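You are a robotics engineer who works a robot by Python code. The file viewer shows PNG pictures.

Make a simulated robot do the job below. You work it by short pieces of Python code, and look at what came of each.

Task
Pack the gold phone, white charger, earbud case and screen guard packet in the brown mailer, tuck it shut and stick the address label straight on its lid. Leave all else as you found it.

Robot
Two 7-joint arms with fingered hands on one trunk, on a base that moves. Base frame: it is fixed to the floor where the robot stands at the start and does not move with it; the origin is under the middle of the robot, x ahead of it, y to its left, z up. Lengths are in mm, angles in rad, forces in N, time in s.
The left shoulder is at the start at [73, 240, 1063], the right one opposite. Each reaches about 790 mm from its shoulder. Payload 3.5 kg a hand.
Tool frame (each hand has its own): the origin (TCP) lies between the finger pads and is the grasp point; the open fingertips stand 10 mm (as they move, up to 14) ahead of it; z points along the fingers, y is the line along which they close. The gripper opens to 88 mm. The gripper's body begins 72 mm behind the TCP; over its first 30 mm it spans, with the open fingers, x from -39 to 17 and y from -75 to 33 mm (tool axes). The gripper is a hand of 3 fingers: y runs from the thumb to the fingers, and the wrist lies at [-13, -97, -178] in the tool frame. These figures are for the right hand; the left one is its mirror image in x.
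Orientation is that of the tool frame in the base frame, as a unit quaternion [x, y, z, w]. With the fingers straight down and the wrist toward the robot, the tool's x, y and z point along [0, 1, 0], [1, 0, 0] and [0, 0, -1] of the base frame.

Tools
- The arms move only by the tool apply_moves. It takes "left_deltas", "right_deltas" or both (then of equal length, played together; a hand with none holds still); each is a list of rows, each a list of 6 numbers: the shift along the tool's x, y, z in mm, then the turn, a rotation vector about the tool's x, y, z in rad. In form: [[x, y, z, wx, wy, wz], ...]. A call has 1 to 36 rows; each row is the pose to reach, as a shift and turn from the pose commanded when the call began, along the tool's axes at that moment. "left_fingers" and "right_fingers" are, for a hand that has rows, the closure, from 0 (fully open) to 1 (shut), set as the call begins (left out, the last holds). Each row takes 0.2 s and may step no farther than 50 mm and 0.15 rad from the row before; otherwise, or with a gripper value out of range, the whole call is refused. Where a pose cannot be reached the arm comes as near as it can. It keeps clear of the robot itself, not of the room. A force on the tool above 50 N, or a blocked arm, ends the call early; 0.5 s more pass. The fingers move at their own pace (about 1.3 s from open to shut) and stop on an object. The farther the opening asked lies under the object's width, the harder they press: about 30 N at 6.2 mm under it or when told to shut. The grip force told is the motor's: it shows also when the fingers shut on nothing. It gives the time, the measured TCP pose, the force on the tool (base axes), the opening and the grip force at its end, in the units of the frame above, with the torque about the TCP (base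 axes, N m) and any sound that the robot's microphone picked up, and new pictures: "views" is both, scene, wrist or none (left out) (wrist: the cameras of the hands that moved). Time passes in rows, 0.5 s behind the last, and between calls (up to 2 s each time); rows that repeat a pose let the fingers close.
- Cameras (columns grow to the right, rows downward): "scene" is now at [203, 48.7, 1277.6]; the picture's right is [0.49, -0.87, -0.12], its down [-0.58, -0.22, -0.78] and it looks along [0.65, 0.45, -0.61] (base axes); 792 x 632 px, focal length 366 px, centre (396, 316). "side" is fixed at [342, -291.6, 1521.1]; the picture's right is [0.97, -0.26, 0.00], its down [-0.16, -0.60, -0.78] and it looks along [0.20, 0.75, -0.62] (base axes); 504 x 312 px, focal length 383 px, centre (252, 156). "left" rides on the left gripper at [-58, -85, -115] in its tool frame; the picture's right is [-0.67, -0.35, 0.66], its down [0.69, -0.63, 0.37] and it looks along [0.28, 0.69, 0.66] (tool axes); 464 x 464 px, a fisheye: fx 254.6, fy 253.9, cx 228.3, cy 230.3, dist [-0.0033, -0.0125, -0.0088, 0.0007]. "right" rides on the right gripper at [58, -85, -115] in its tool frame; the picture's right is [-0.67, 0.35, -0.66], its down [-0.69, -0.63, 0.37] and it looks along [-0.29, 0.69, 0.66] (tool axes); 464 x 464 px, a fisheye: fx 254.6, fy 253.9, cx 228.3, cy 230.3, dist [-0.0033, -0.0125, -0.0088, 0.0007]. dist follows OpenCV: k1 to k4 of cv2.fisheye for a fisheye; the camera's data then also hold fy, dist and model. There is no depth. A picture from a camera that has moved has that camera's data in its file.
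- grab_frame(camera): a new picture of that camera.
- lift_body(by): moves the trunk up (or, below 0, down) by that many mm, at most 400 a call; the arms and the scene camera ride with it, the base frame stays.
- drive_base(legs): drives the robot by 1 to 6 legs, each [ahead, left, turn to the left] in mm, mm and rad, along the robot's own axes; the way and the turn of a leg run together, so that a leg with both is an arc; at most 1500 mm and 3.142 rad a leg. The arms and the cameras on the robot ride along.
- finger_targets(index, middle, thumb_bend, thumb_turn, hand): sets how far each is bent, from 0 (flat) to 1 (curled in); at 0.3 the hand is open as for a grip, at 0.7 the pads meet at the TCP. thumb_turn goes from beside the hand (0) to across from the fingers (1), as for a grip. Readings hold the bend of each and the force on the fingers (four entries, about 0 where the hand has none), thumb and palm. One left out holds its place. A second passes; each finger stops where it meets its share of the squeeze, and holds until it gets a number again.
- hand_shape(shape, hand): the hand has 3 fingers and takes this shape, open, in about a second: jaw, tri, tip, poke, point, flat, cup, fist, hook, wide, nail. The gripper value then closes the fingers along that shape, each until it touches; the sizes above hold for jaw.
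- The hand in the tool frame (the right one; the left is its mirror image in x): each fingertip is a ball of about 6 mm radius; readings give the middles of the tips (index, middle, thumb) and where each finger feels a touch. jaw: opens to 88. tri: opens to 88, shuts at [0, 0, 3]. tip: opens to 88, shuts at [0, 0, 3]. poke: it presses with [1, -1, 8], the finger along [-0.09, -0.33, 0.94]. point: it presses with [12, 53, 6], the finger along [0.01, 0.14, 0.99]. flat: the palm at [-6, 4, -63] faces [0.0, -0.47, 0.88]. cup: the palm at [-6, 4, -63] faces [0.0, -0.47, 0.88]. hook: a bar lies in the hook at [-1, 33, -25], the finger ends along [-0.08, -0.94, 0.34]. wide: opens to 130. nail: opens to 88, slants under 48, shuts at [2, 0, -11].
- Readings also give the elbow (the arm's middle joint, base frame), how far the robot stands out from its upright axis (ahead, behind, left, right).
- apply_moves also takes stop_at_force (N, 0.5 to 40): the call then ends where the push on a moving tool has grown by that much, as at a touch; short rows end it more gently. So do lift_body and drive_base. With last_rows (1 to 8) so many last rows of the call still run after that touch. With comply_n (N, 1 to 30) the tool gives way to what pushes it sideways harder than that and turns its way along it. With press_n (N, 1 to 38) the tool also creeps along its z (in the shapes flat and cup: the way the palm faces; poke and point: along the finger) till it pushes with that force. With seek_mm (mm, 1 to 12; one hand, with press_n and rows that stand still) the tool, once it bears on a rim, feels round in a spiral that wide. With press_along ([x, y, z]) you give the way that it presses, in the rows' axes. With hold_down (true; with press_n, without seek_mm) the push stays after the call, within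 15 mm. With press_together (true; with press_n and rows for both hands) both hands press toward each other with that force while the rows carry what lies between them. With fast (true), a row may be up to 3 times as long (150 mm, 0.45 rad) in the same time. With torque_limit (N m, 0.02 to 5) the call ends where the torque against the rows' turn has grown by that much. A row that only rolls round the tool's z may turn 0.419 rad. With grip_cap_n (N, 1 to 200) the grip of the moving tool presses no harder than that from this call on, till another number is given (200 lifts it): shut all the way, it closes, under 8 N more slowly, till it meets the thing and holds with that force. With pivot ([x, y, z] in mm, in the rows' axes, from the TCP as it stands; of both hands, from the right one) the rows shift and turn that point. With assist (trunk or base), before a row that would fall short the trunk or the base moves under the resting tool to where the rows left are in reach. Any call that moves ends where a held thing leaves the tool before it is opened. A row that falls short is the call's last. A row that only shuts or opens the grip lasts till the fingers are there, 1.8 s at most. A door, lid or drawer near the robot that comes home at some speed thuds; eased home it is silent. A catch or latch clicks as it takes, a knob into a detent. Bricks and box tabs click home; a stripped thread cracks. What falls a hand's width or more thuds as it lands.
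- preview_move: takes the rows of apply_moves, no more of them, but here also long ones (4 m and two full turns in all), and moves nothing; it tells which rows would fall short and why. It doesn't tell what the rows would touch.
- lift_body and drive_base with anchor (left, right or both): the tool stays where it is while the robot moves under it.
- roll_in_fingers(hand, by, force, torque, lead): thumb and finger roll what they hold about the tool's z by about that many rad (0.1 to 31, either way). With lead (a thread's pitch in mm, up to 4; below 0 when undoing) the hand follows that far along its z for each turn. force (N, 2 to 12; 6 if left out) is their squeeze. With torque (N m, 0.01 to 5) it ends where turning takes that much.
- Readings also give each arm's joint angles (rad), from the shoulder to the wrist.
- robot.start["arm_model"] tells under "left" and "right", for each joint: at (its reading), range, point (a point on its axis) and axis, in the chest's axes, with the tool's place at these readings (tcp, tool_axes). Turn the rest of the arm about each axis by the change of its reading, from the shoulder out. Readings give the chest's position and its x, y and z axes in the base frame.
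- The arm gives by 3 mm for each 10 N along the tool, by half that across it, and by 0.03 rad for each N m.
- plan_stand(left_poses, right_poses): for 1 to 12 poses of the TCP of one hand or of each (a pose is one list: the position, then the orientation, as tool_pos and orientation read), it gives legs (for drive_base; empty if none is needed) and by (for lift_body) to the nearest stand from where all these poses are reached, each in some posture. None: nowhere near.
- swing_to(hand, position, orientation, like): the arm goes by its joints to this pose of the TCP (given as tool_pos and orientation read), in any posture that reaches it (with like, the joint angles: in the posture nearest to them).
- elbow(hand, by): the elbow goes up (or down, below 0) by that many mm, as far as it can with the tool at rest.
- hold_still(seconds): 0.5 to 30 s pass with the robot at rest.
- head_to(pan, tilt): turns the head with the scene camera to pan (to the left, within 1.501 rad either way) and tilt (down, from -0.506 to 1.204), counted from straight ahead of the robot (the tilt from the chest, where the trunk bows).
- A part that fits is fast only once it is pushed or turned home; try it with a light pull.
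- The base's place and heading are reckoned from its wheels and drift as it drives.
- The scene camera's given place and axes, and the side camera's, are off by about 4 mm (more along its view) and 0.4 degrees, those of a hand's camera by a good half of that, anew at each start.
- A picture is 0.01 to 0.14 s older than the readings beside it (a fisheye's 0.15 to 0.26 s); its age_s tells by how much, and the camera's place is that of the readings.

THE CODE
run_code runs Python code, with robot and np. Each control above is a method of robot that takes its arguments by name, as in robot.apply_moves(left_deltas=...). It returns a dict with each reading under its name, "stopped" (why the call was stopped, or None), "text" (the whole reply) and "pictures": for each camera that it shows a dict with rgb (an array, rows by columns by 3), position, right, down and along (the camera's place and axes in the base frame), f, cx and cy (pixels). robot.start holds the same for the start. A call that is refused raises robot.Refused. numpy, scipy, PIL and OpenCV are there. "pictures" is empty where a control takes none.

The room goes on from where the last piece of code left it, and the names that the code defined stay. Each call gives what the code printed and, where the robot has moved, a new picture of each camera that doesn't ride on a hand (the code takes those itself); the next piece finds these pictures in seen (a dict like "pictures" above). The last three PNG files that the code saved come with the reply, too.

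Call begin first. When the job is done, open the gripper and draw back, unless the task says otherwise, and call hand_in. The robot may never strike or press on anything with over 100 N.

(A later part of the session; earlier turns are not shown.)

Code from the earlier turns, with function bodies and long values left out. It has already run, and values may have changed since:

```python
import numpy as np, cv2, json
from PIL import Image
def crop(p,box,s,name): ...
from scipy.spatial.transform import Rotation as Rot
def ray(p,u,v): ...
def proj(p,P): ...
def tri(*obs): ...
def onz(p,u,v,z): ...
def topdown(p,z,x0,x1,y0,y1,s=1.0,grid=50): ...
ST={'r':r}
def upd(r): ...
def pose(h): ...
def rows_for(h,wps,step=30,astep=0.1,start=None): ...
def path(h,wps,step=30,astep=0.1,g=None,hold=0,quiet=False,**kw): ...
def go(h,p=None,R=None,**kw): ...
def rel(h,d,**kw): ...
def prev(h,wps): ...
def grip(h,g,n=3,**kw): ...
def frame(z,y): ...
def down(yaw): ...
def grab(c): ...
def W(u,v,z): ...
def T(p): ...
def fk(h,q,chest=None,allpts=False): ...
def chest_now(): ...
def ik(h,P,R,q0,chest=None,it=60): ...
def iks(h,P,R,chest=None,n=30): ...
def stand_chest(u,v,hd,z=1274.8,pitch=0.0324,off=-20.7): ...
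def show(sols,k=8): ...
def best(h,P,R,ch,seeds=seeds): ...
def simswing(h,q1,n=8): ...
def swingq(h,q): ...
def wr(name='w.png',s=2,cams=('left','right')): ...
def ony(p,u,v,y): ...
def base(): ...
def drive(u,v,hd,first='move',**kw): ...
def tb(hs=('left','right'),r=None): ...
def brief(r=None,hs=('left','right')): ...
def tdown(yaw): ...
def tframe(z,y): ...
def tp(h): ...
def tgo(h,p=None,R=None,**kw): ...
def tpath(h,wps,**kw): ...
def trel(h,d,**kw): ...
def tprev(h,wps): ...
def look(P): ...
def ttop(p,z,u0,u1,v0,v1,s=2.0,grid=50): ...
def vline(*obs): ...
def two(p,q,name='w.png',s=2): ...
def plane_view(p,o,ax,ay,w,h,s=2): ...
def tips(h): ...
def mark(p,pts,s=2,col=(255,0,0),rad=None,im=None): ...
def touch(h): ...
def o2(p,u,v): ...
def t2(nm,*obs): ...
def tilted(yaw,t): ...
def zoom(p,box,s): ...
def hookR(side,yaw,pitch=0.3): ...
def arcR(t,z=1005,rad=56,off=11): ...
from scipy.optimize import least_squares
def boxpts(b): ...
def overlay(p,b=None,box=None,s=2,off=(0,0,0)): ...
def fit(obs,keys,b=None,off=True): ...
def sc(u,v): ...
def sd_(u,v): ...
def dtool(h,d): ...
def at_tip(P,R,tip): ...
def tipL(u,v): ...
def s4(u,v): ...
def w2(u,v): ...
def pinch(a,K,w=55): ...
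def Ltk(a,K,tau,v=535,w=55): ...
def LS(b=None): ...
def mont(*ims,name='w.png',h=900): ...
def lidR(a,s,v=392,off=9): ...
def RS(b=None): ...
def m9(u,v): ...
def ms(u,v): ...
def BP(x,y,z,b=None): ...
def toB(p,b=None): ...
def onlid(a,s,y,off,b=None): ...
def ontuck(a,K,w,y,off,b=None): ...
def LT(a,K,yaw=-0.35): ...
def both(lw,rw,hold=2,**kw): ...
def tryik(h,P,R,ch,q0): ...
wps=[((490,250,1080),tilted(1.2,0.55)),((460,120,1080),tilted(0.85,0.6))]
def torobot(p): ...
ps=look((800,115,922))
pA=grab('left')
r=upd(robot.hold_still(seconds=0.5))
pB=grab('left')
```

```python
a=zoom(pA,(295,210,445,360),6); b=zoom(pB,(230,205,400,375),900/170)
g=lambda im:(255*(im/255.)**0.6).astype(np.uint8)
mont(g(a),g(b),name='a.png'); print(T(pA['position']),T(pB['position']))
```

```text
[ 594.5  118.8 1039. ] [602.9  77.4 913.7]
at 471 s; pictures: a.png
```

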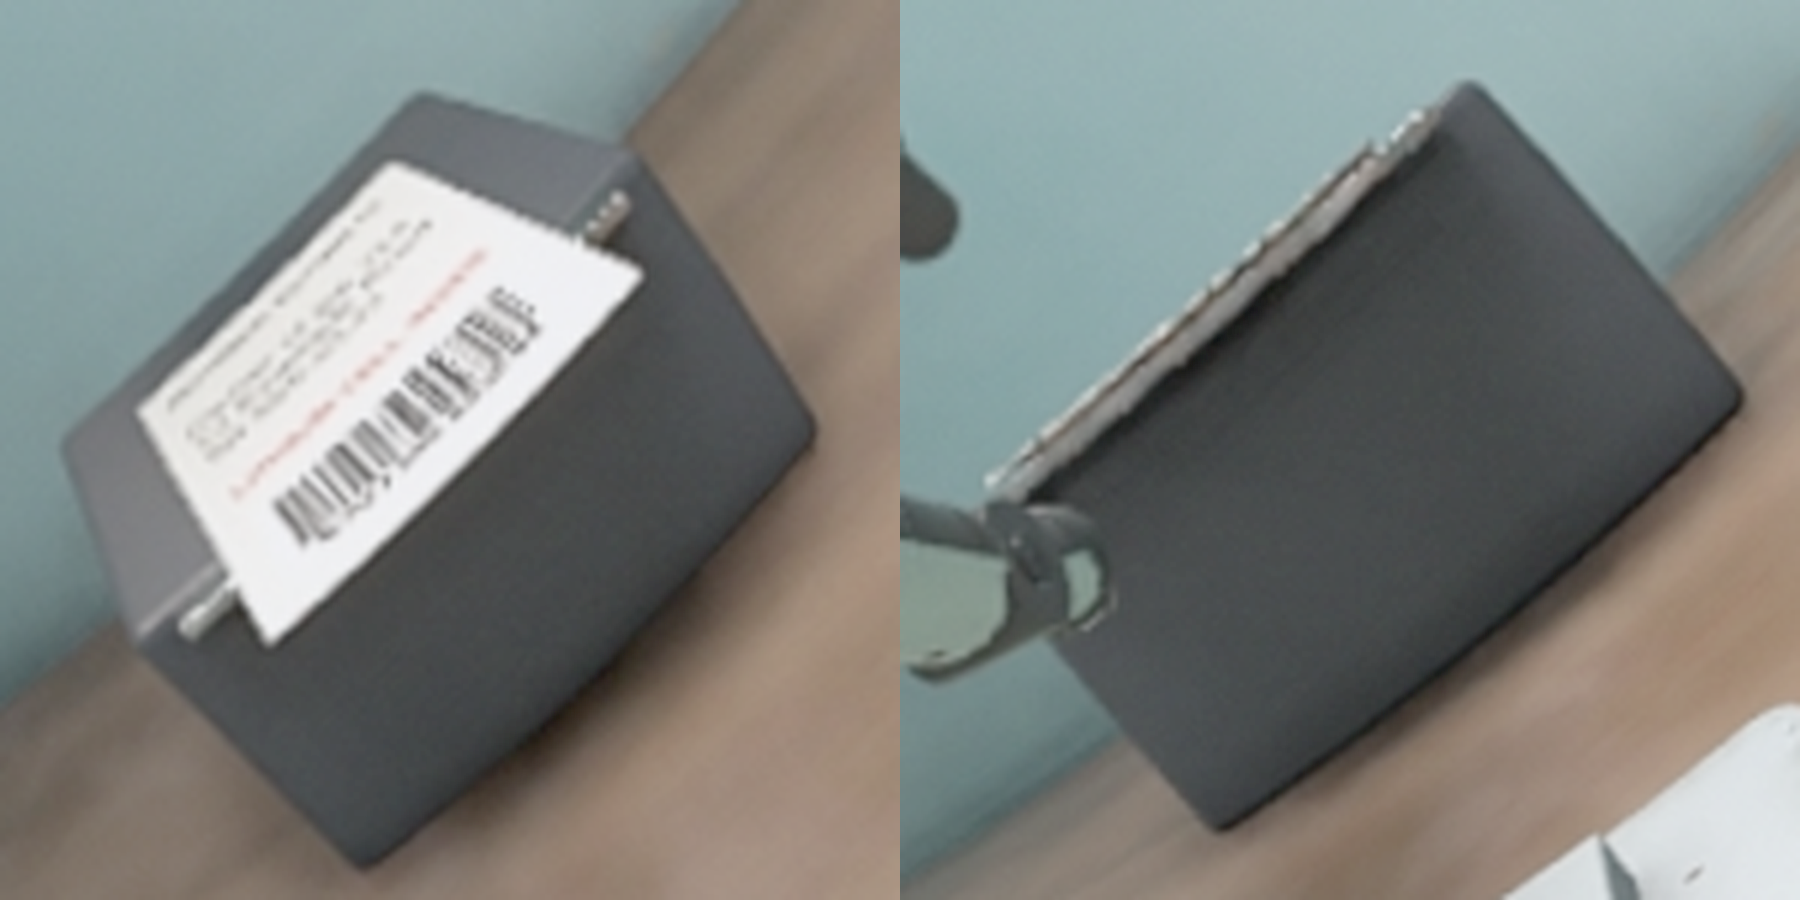

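```python
cA=lambda u,v:(295+u/6-.5,210+v/6-.5)
cB=lambda u,v:(230+(u-900)*170/900-.5,205+v*170/900-.5)
for nm,a_,b_ in [('labFR',(647,272),(1372,143)),('labFL',(270,648),(1003,470)),('barR',(626,200),(1433,115)),('prFRb',(818,436),(1745,398)),('prFLb',(364,872),(1221,832)),('prFRt',(628,146),(1470,80))]:
    P,e=tri((pA,*cA(*a_)),(pB,*cB(*b_))); print(nm,T(P),round(e,1))
for z in (918,920,922):
    print(z,[T(onz(pA,*cA(*c),z)).tolist() for c in [(647,272),(270,648),(137,408),(393,160)]],'bar',[T(onz(pA,*cA(*c),z-2)).tolist() for c in [(630,208),(190,638)]])
```

```text
labFR [793.   75.2 926.9] 0.6
labFL [791.2 149.3 926.8] 2.0
barR [818.2  65.1 925. ] 0.4
prFRb [826.5  57.  854.5] 0.3
prFLb [823.6 172.  853.9] 0.1
prFRt [830.6  55.9 925.4] 0.2
918 [[809.0890521749185, 71.03277872395306, 918.0], [804.7974379114389, 153.42673694493104, 918.0], [932.1115300395008, 158.09023425027124, 918.0], [933.7493927710932, 75.52780009643243, 918.0]] bar [[832.7589763020886, 61.45222866161866, 916.0], [829.1400717455017, 166.20898799972366, 916.0]]
920 [[805.5429320449822, 71.82190999758465, 920.0], [801.3222535544526, 152.85398461160432, 920.0], [926.531980523373, 157.44039931685623, 920.0], [928.1427711436993, 76.24263349613877, 920.0]] bar [[828.8856398469941, 62.38430983425354, 918.0], [825.3255792669369, 165.4377072319016, 918.0]]
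922 [[801.9968119150458, 72.61104127121627, 922.0], [797.8470691974662, 152.2812322782776, 922.0], [920.9524310072453, 156.79056438344125, 922.0], [922.5361495163056, 76.95746689584509, 922.0]] bar [[825.0123033918994, 63.31639100688843, 920.0], [821.5110867883722, 164.66642646407948, 920.0]]
at 471 s; pictures: none, as the robot has not moved
```

```python
RG=tilted(0.036,1.15)
print(tprev('left',[((775,111.5,928),RG),((803,112.5,928),RG)])['text'][:50])
r=tgo('left',(772,111.5,928),RG,step=10,g=0.68,hold=3)
r=upd(robot.hold_still(seconds=0.5)); pC=grab('left'); tb(('left',)); print(tips('left'))
pd=grab('side'); ps=grab('scene')
mont(g(zoom(pC,(150,150,400,400),4)),zoom(pd,(270,140,450,260),6),name='a.png')
```

```text
every row is in reach
left fingertips at the last pose, as now bent (base frame): [[788.0, 238.0, 949.0], [786.0, 252.0, 950.0], [766.0, 238.0, 903.0]]
every row is in reach
left fingertips at the last 
L T [771.3 110.3 929.6] y [0.41, 0.02, 0.91] z [0.91, 0.03, -0.41] F [0.3 0.7 0.4] w 27.0 gf 0.0 ff [0.1, 0.0, 0.0, 0.0, 0.1, 0.0] elb [309.4 232.6 970.3] q [0.43, 0.17, -0.44, 1.22, -1.66, -0.68, 2.3]
L T [771.4 110.3 929.6] y [0.41, 0.02, 0.91] z [0.91, 0.03, -0.41] F [-0.1 -0.4  0.6] w 27.0 gf 0.1 ff [0.0, 0.1, 0.0, 0.0, 0.0, 0.0] elb [309.4 232.6 970.3] q [0.43, 0.17, -0.44, 1.22, -1.65, -0.68, 2.29]
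[[783.3 106.2 946.4]
 [781.8 120.  947.1]
 [765.8 110.  908.9]]
at 475 s; pictures: scene, side
```

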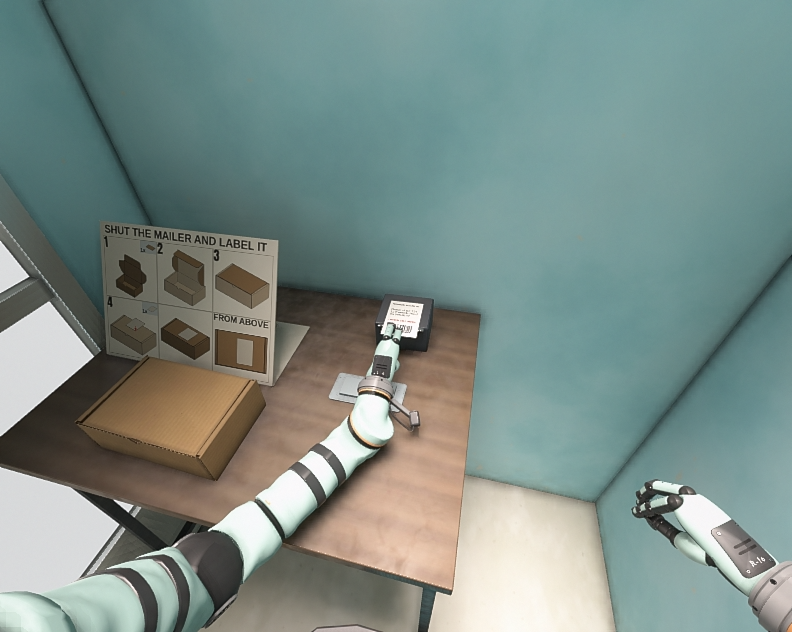

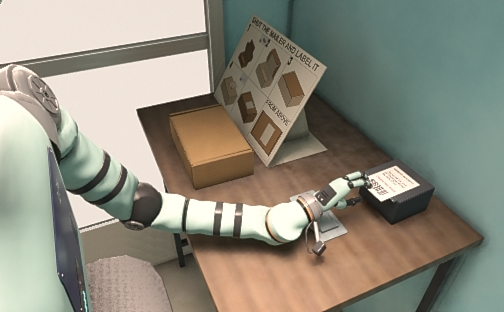

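```python
gam=lambda im:(255*(im/255.)**0.6).astype(np.uint8)
im=gam(zoom(pC,(150,150,400,400),4)).copy()
for P in [(793,75.2,926.8),(791.2,149.3,926.8),(818.2,65.1,925)]:
    uv=(proj(pC,W(*P))+0.5-150)*4; cv2.circle(im,tuple(int(x) for x in uv),4,(255,0,0),1)
for P in tips('left'):
    uv=(proj(pC,W(*P))+0.5-150)*4; cv2.circle(im,tuple(int(x) for x in uv),4,(0,255,0),1)
mont(im,zoom(pd,(270,140,450,260),6),name='d.png')
```

```text
at 475 s; pictures: none, as the robot has not moved
```

View /tmp/d.png

```text
The path /tmp/d.png does not exist. Please provide a valid path.
```

```python
import os,time
print(os.getcwd(),[(f,os.path.getsize(f),round(time.time()-os.path.getmtime(f))) for f in os.listdir('.') if f.endswith('.png')])
Image.fromarray(im).save('e.png')
```

```text
/workdir/runs/start0 [('a.png', 1152527, 23), ('c.png', 581541, 693), ('w.png', 1241776, 741), ('d.png', 1154299, 10), ('b.png', 1281853, 693)]
at 475 s; pictures: e.png
```

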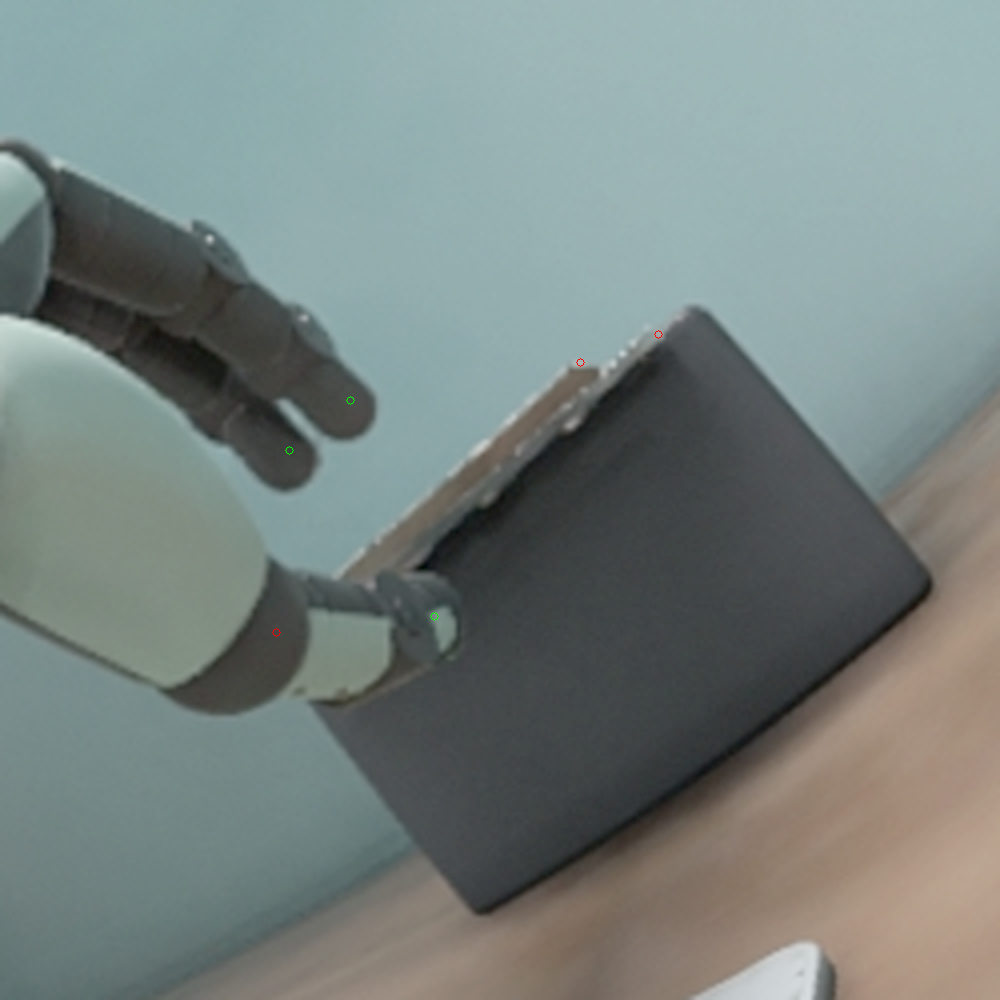

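```python
r=tgo('left',(804.5,113.5,927),RG,step=5,hold=3,stop_at_force=4)
print(tips('left'))
r=grip('left',0.82,n=3)
print(tips('left'))
pC=grab('left'); a=gam(zoom(pC,(150,150,400,400),3.6))
r=grip('left',1.0,n=5,grip_cap_n=10); tb(('left',)); touch('left')
pD=grab('left'); b=gam(zoom(pD,(150,150,400,400),3.6))
mont(a,b,name='a.png'); Image.fromarray(zoom(grab('side'),(300,140,450,240),6)).save('b.png')
```

```text
L T [803.8 114.  925.7] y [0.41, 0.01, 0.91] z [0.91, 0.04, -0.41] F [0.2 0.6 0.2] w 27.0 gf 0.1 ff [0.1, 0.0, 0.0, 0.1, 0.0, 0.0] elb [346.  230.6 988.4] q [0.56, 0.18, -0.46, 1.02, -1.69, -0.72, 2.44]
[[815.6 109.8 942.5]
 [814.1 123.5 943.3]
 [798.3 113.9 904.9]]
L T [803.8 114.  925.7] y [0.41, 0.01, 0.91] z [0.91, 0.04, -0.41] F [-0.3 -0.1 -0.2] w 15.0 gf 0.1 ff [0.0, 0.1, 0.1, 0.1, 0.0, 0.1] elb [348.1 226.2 987.4] q [0.56, 0.18, -0.46, 1.02, -1.69, -0.72, 2.44]
[[813.9 109.2 936.7]
 [811.8 123.6 937.3]
 [800.7 114.  911.5]]
L T [804.2 113.4 926.2] y [0.4, 0.01, 0.92] z [0.91, 0.03, -0.4] F [ 0.8 -2.3  2.3] w 0.0 gf 9.8 ff [8.9, 2.4, 0.2, 0.0, 9.5, 0.1] elb [345.9 229.2 988.9] q [0.56, 0.18, -0.47, 1.02, -1.7, -0.73, 2.45]
L T [804.2 113.4 926.2] y [0.4, 0.01, 0.92] z [0.91, 0.03, -0.4] F [ 0.8 -2.3  2.3] w 0.0 gf 9.8 ff [8.9, 2.4, 0.2, 0.0, 9.5, 0.1] elb [345.9 229.2 988.9] q [0.56, 0.18, -0.47, 1.02, -1.7, -0.73, 2.45]
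   tips [[-4.1, 5.1, 3.2], [8.5, 5.3, 3.4], [-0.2, -5.1, 1.4]] touch [[-4.5, 1.8, 5.1], [9.6, 1.7, 6.1], [0.8, -3.0, -5.2]] mean [0.6, -0.16, 1.23] tq [-0.02, -0.12, -0.02]
at 483 s; pictures: scene, side, a.png, b.png
```

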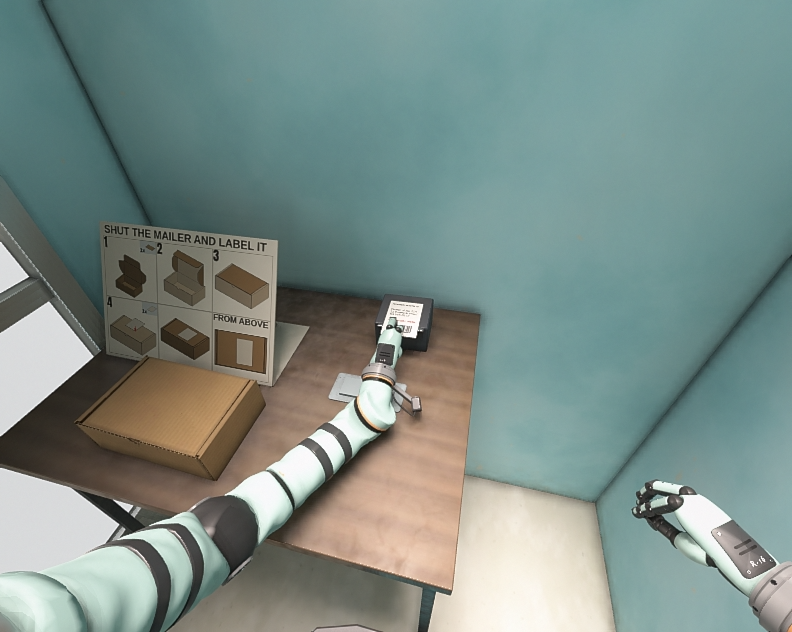

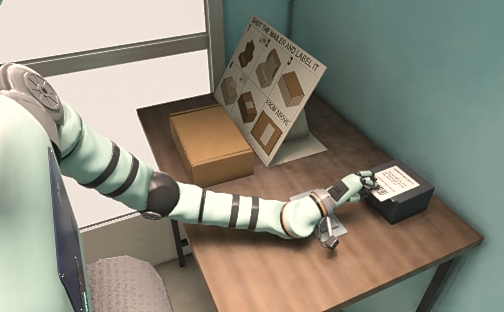

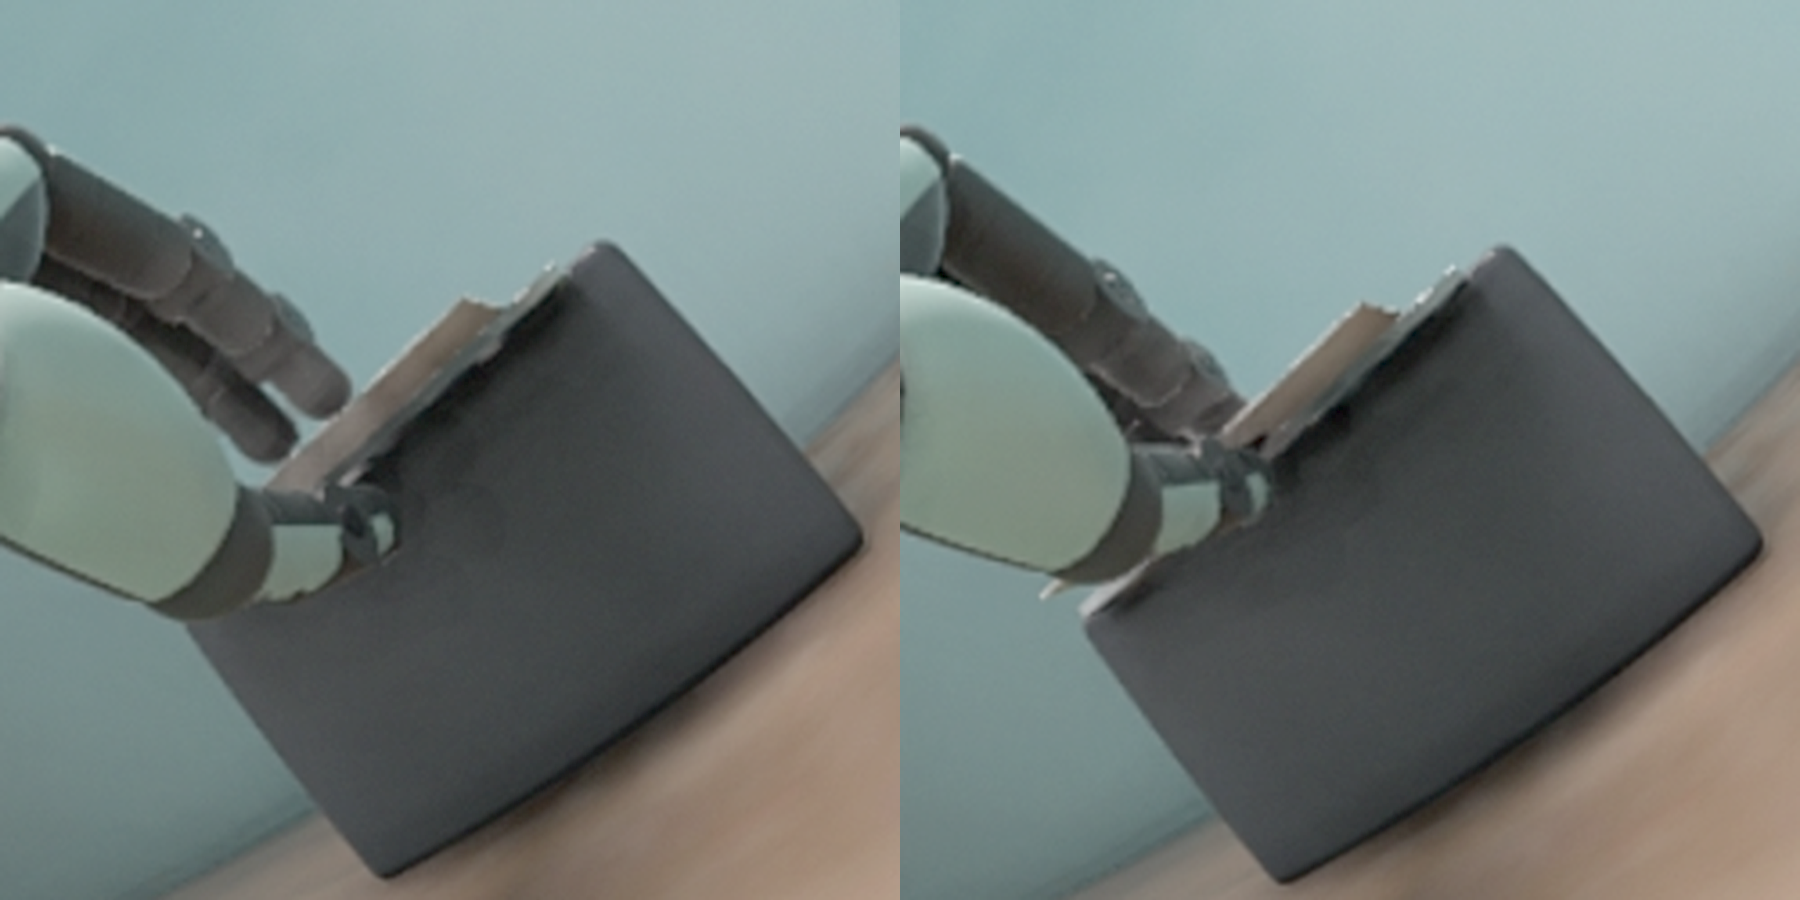

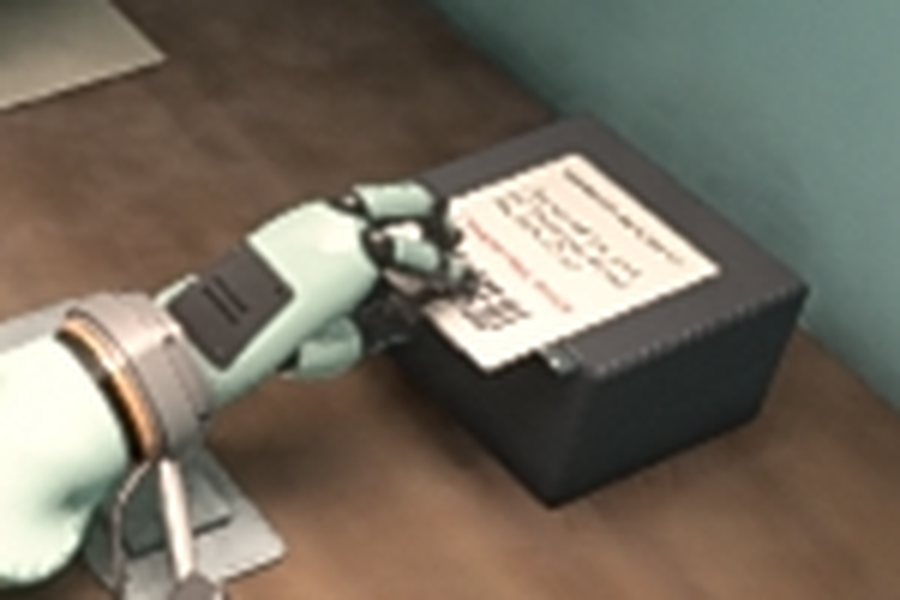

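```python
p0=tp('left')
r=tpath('left',[((p0[0]-1,p0[1],p0[2]+4),RG,2),((p0[0]-3,p0[1],p0[2]+12),RG,4)],hold=3,stop_at_force=7); tb(('left',)); touch('left')
pD=grab('left'); b=gam(zoom(pD,(150,150,400,400),3.6))
mont(b,zoom(grab('side'),(320,130,440,250),6),name='a.png')
```

```text
L T [800.3 113.9 937.9] y [0.41, 0.02, 0.91] z [0.91, 0.04, -0.41] F [0.8 0.3 0.2] w 0.0 gf 9.7 ff [7.4, 1.3, 0.0, 0.1, 8.3, 0.0] elb [340.2 228.1 983. ] q [0.53, 0.17, -0.43, 1.1, -1.65, -0.68, 2.33]
L T [800.3 113.9 937.9] y [0.41, 0.02, 0.91] z [0.91, 0.04, -0.41] F [0.8 0.3 0.2] w 0.0 gf 9.7 ff [7.4, 1.3, 0.0, 0.1, 8.3, 0.0] elb [340.2 228.1 983. ] q [0.53, 0.17, -0.43, 1.1, -1.65, -0.68, 2.33]
   tips [[-3.2, 3.9, 4.3], [10.7, 4.6, 2.0], [0.6, -5.5, 2.1]] touch [[-3.0, -0.2, 5.8], [9.7, 0.6, 3.7], [0.8, -1.1, 1.5]] mean [0.08, 0.13, 0.06] tq [0.0, -0.06, 0.0]
at 487 s; pictures: scene, side, a.png
```

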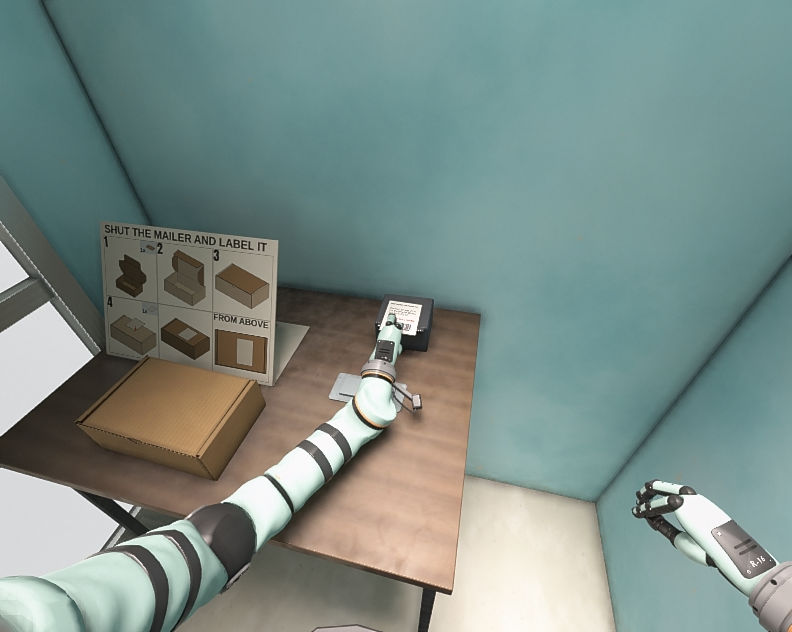

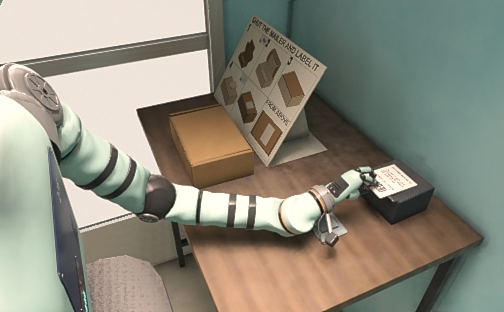

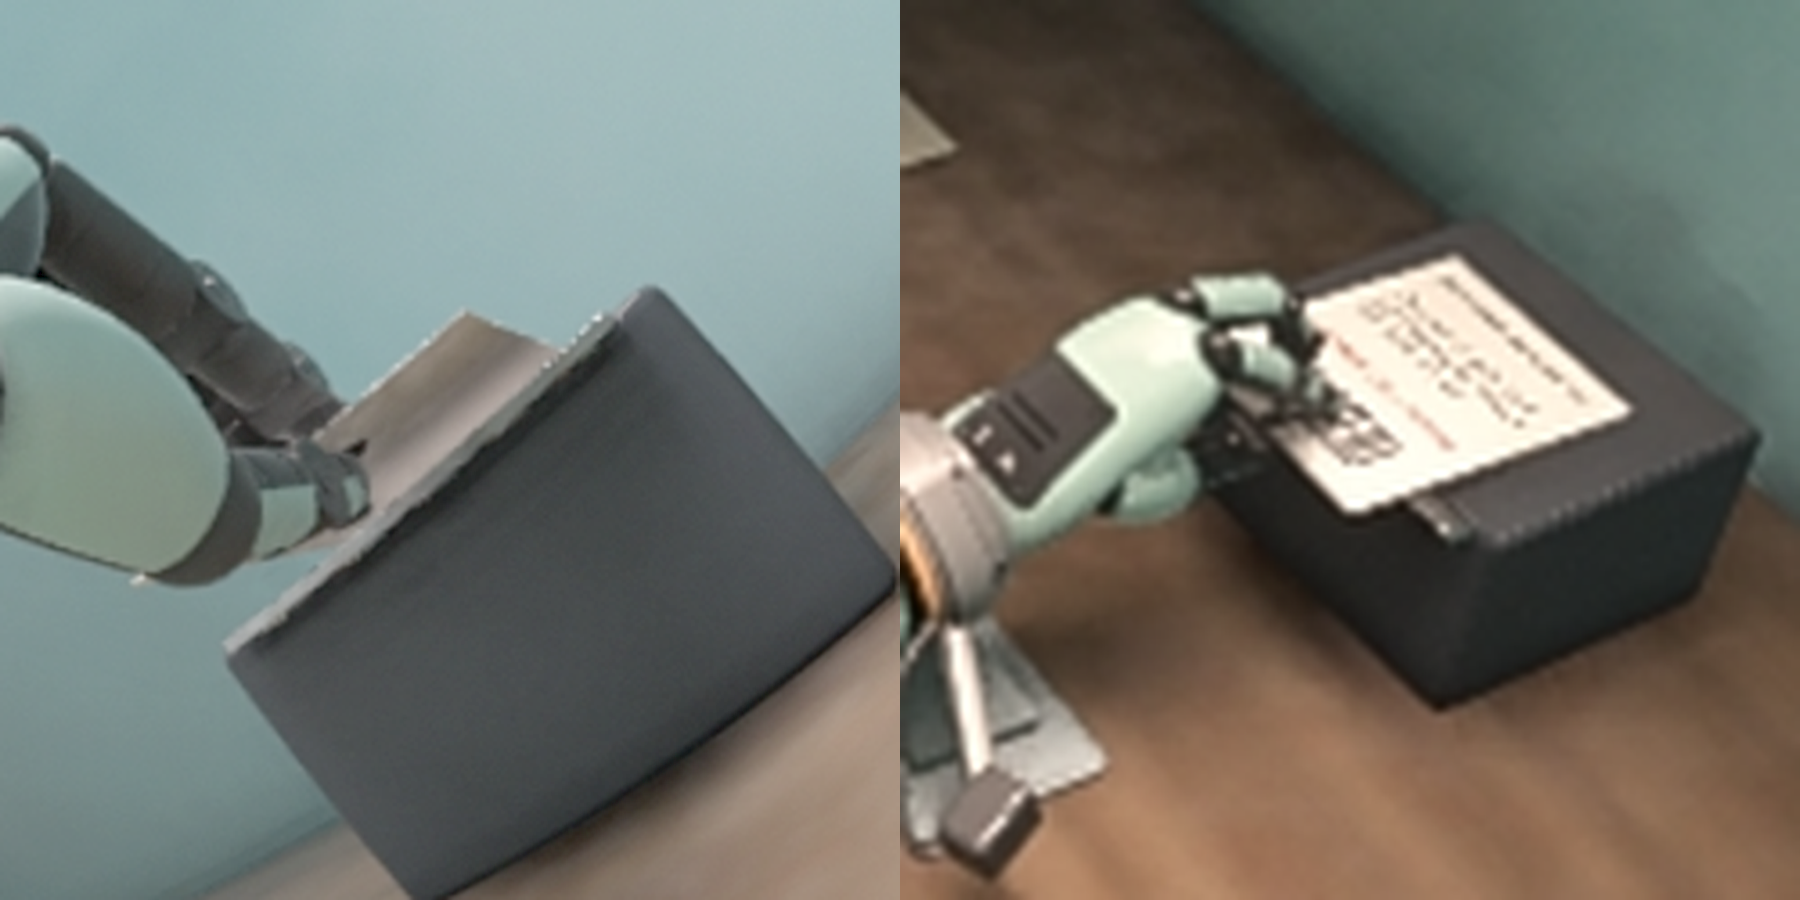

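```python
p0=tp('left')
r=tpath('left',[((p0[0]-6,p0[1],p0[2]+25),RG,6),((p0[0]-20,p0[1],p0[2]+65),RG,8)],hold=3,stop_at_force=7); tb(('left',)); touch('left')
pD=grab('left'); b=gam(zoom(pD,(150,150,400,400),3.6))
mont(b,zoom(grab('side'),(320,110,440,230),6),name='a.png')
```

```text
L T [ 781.4  113.3 1003.4] y [0.41, 0.02, 0.91] z [0.91, 0.03, -0.41] F [0.4 0.7 0.5] w 0.0 gf 9.7 ff [6.0, 2.0, 0.0, 0.1, 7.9, 0.0] elb [319.7 247.4 974.7] q [0.46, 0.22, -0.4, 1.44, -1.25, -0.61, 1.83]
L T [ 781.4  113.3 1003.4] y [0.41, 0.02, 0.91] z [0.91, 0.03, -0.41] F [0.4 0.7 0.5] w 0.0 gf 9.7 ff [6.0, 2.0, 0.0, 0.1, 7.9, 0.0] elb [319.7 247.4 974.7] q [0.46, 0.22, -0.4, 1.44, -1.25, -0.61, 1.83]
   tips [[-3.7, 2.8, 2.7], [9.5, 5.8, 3.0], [0.6, -5.5, 2.1]] touch [[-3.8, -0.1, 3.7], [9.9, 1.8, 1.6], [1.1, -1.6, 1.3]] mean [-0.12, -0.03, 0.14] tq [0.0, 0.01, 0.0]
at 493 s; pictures: scene, side, a.png
```

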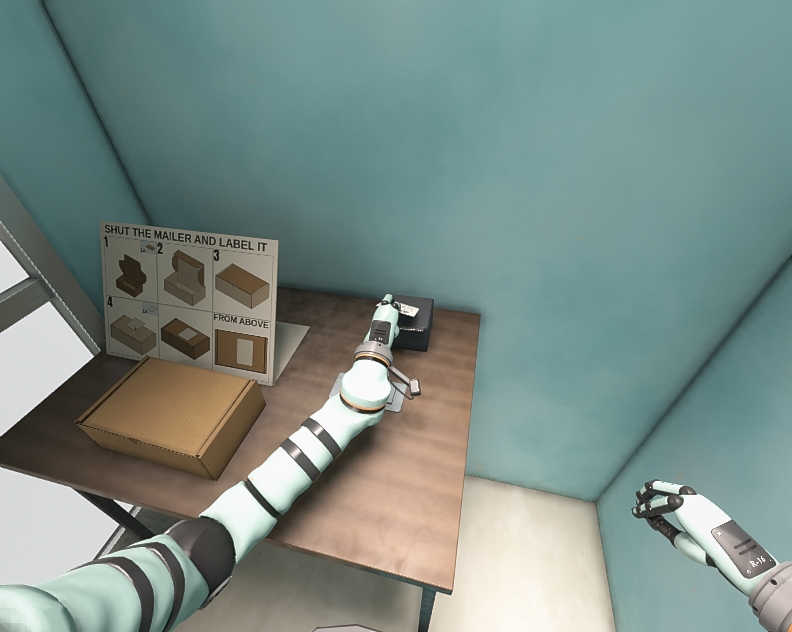

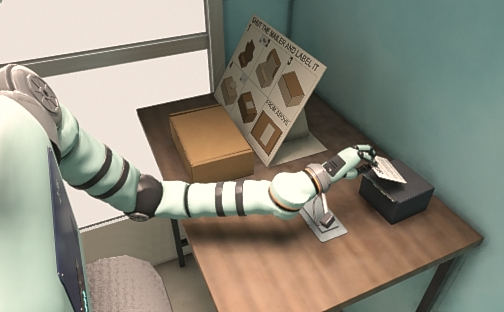

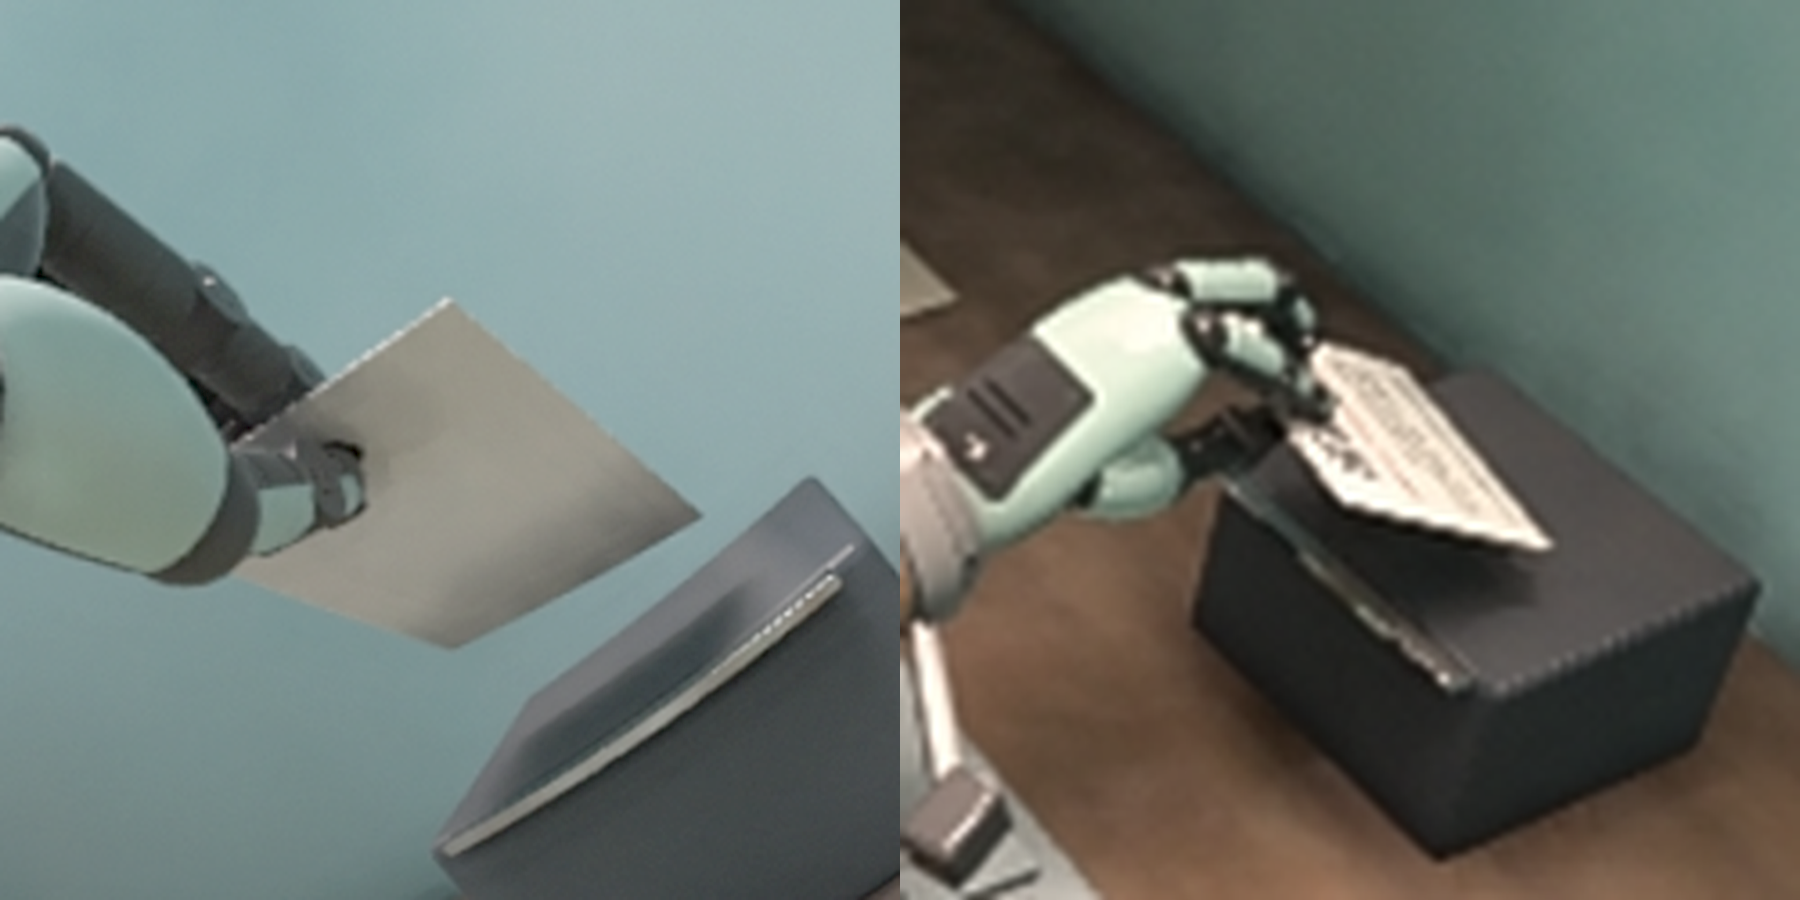

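```python
r=upd(robot.hold_still(seconds=2)); touch('left'); print(r['left_finger forces'])
pE=grab('left')
mont(gam(zoom(pD,(180,200,370,390),5)),gam(zoom(pE,(180,200,370,390),5)),name='a.png')
```

```text
tips [[-3.7, 2.8, 2.7], [8.7, 5.0, 2.7], [0.4, -5.0, 1.7]] touch [[-3.5, -1.2, 2.8], [9.8, 1.5, 1.8], [0.5, -1.8, 1.7]] mean [-0.18, 0.09, 0.07] tq [0.01, 0.0, 0.0]
[6.2, 2.1, 0.0, 0.1, 8.2, 0.0]
at 497 s; pictures: scene, side, a.png
```

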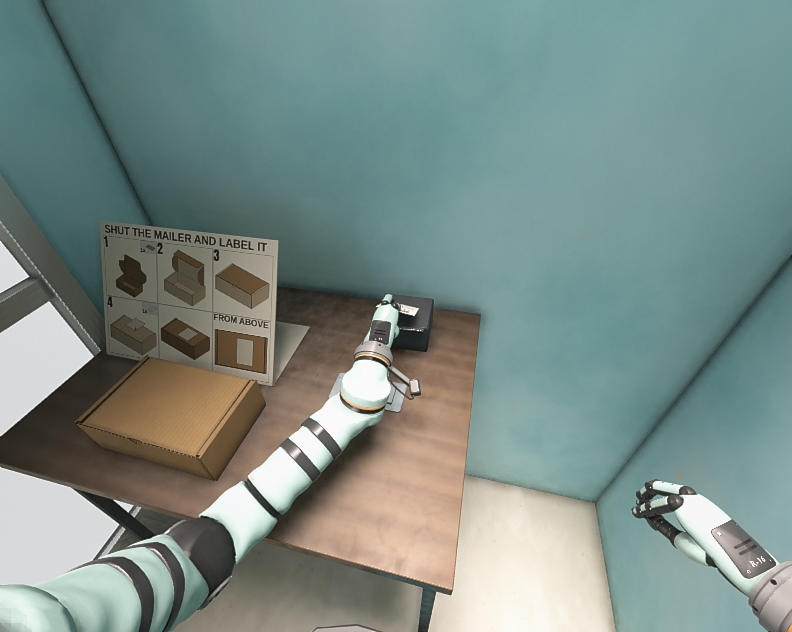

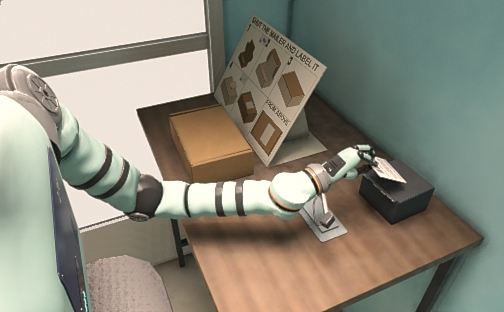

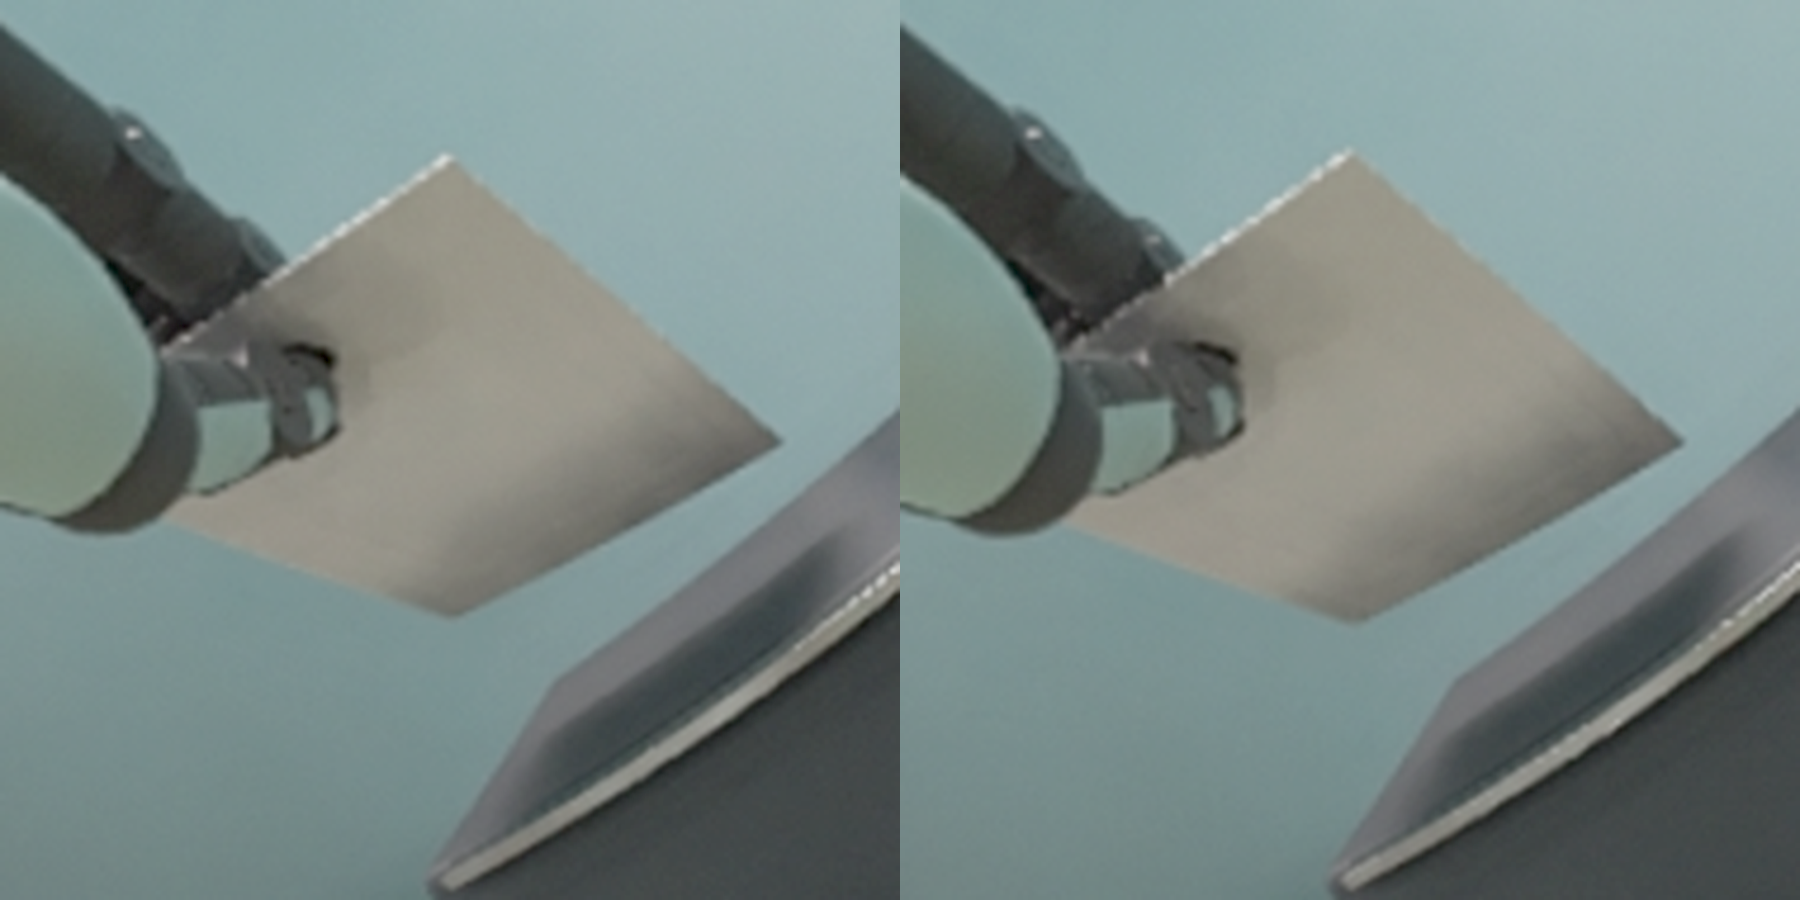

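```python
cE=lambda u,v:(180+(u%900)*190/900-.5,200+v*190/900-.5)
def labcorners(x,Wd,Ln):
    R=Rot.from_rotvec(x[3:6]); C=np.array([[-Wd/2,0,0],[-Wd/2,0,Ln],[Wd/2,0,Ln],[Wd/2,0,0]])  # NR,FR,FL,NL in tool-like axes
    return x[:3]+R.apply(C)
def labfit(p,pts,lines,h='left',x0=None,Wd=76,Ln=115,free=True,r=None):
    r=r or ST['r']; P0=np.array(r[h+'_tool_pos']); R0=Rot.from_quat(r[h+'_orientation']); tc=np.array(r[h+'_touch'])
    def f(x):
        w,l=(x[6],x[7]) if free else (Wd,Ln)
        C=P0+R0.apply(labcorners(x,w,l)); res=[]
        for i,uv in pts: res+=list(proj(p,C[i])-np.array(uv))
        for i,j,uv in lines:
            o,d=ray(p,*uv); n=np.cross(C[i]-o,C[j]-o); n/=np.linalg.norm(n); res.append(254*n@d)
        nrm=Rot.from_rotvec(x[3:6]).apply([0,1,0]); res.append((np.array([0.5,-0.5,2])-x[:3])@nrm)
        if free: res+=[(w-Wd)/1.5,(l-Ln)/4]
        return np.array(res)
    s=least_squares(f,np.r_[[0,0,-10,0.15,0,0.2] if x0 is None else x0[:6],Wd,Ln]); print(np.round(s.x,3).tolist(),np.round(s.fun,1)); return s.x
xl=labfit(pE,[(0,cE(1350,148)),(1,cE(1686,441)),(2,cE(1360,625))],[(0,3,cE(1100,328)),(2,3,cE(1075,527))])
P0,R0=pose('left'); print([T(P0+R0.apply(c)) for c in labcorners(xl,xl[6],xl[7])])
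ch=stand_chest(78,226,0.3,1310,pitch=0.015,off=-27); qR=np.array([0.77,0.56,-1.13,1.48,-1.54,0.28,2.29])
for yaw in (1.48,1.3,1.1): print(yaw,tryik('right',(588,447,945),tilted(yaw,0.55),ch,qR))
```

```text
[0.236, 1.971, -15.633, 0.111, 0.031, 0.158, 74.693, 115.361] [ 0.2  0.1  0.4 -0.1 -0.2 -0.2 -0.2  0.6 -0.5 -0.9  0.1]
[array([ 767.6,   76.2, 1005.9]), array([866.6,  83.9, 947.2]), array([867.6, 157.7, 958.5]), array([ 768.6,  150. , 1017.2])]
1.48 ([0.89, 0.25, -0.94, 0.84, -1.15, 0.6, 1.57], 'elb', array([ 408.7,   61.9, 1135.3]), 'wr', array([ 584.4,  271. , 1046. ]))
1.3 ([0.84, 0.3, -1.0, 1.03, -1.44, 0.29, 2.12], 'elb', array([ 405.6,   41.3, 1126.2]), 'wr', array([ 553. ,  274.5, 1045.9]))
1.1 ([1.26, 0.38, -1.85, 1.17, -0.67, -0.46, 2.57], 'elb', array([ 455.5,   67.7, 1223.1]), 'wr', array([ 519.6,  284.6, 1045.9]))
at 497 s; pictures: none, as the robot has not moved
```

```python
r=tgo('left',(720,110,1020),RG,step=12)
r=upd(robot.lift_body(by=70)); tb(); print(r['chest position'])
wps=[((585,55,1075),tilted(-0.3,1.1))]
print(tprev('left',wps)['text'][:40])
r=tpath('left',wps,step=12,astep=0.04,hold=2); touch('left'); print(r['stands out'])
pE2=grab('left'); mont(gam(zoom(pE,(180,200,370,390),5)),gam(zoom(pE2,(180,200,370,390),5)),name='a.png')
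```

```text
L T [ 719.8  111.1 1020.1] y [0.41, 0.02, 0.91] z [0.91, 0.03, -0.41] F [-0.5  0.1  0.4] w 0.0 gf 9.6 ff [5.9, 2.1, 0.1, 0.0, 8.1, 0.0] elb [267.7 255.2 957.1] q [0.28, 0.22, -0.42, 1.74, -1.1, -0.65, 1.59]
L T [ 719.1  110.8 1089.3] y [0.41, 0.02, 0.91] z [0.91, 0.03, -0.41] F [ 0.1 -0.3  0.1] w 0.0 gf 9.6 ff [5.9, 2.1, 0.0, 0.0, 8.0, 0.0] elb [ 267.2  255.2 1032.1] q [0.28, 0.22, -0.43, 1.68, -1.12, -0.65, 1.65]
R T [ 482.1 -253.3 1071. ] y [0.71, 0.43, 0.55] z [0.47, 0.29, -0.83] F [-1. -0.  0.] w 0.1 gf 12.3 ff [0.1, 0.0, 0.0, 0.1, 0.1, 0.1] elb [  86.  -337.7 1021.1] q [-0.3, 0.19, 0.21, 2.47, -2.56, 1.32, 2.24]
[123.8, -15.5, 1310.2]
every row is in reach
left fingertips at the last pose, as now bent (base frame): [[573.0, 144.0, 1076.0], [576.0, 157.0, 1078.0], [568.0, 149.0, 1070.0]]
every row is in reach
left fingertips at
L T [ 587.4   53.1 1074.7] y [0.44, -0.13, 0.89] z [0.85, -0.25, -0.46] F [ 0.  -1.   0.7] w 0.0 gf 10.1 ff [6.0, 2.1, 0.0, 0.0, 8.1, 0.0] elb [ 183.2  311.7 1026.3] q [0.02, 0.42, -0.63, 2.08, -0.99, -0.53, 1.51]
   tips [[-3.7, 2.8, 2.7], [8.7, 5.0, 2.7], [1.0, -5.7, 1.4]] touch [[-3.4, -0.4, 2.6], [10.2, 0.8, 2.0], [0.5, -1.1, 1.5]] mean [0.04, -0.31, -0.04] tq [-0.02, 0.0, 0.02]
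[459.0, 261.0, 419.0, 378.0]
at 506 s; pictures: scene, side, a.png
```

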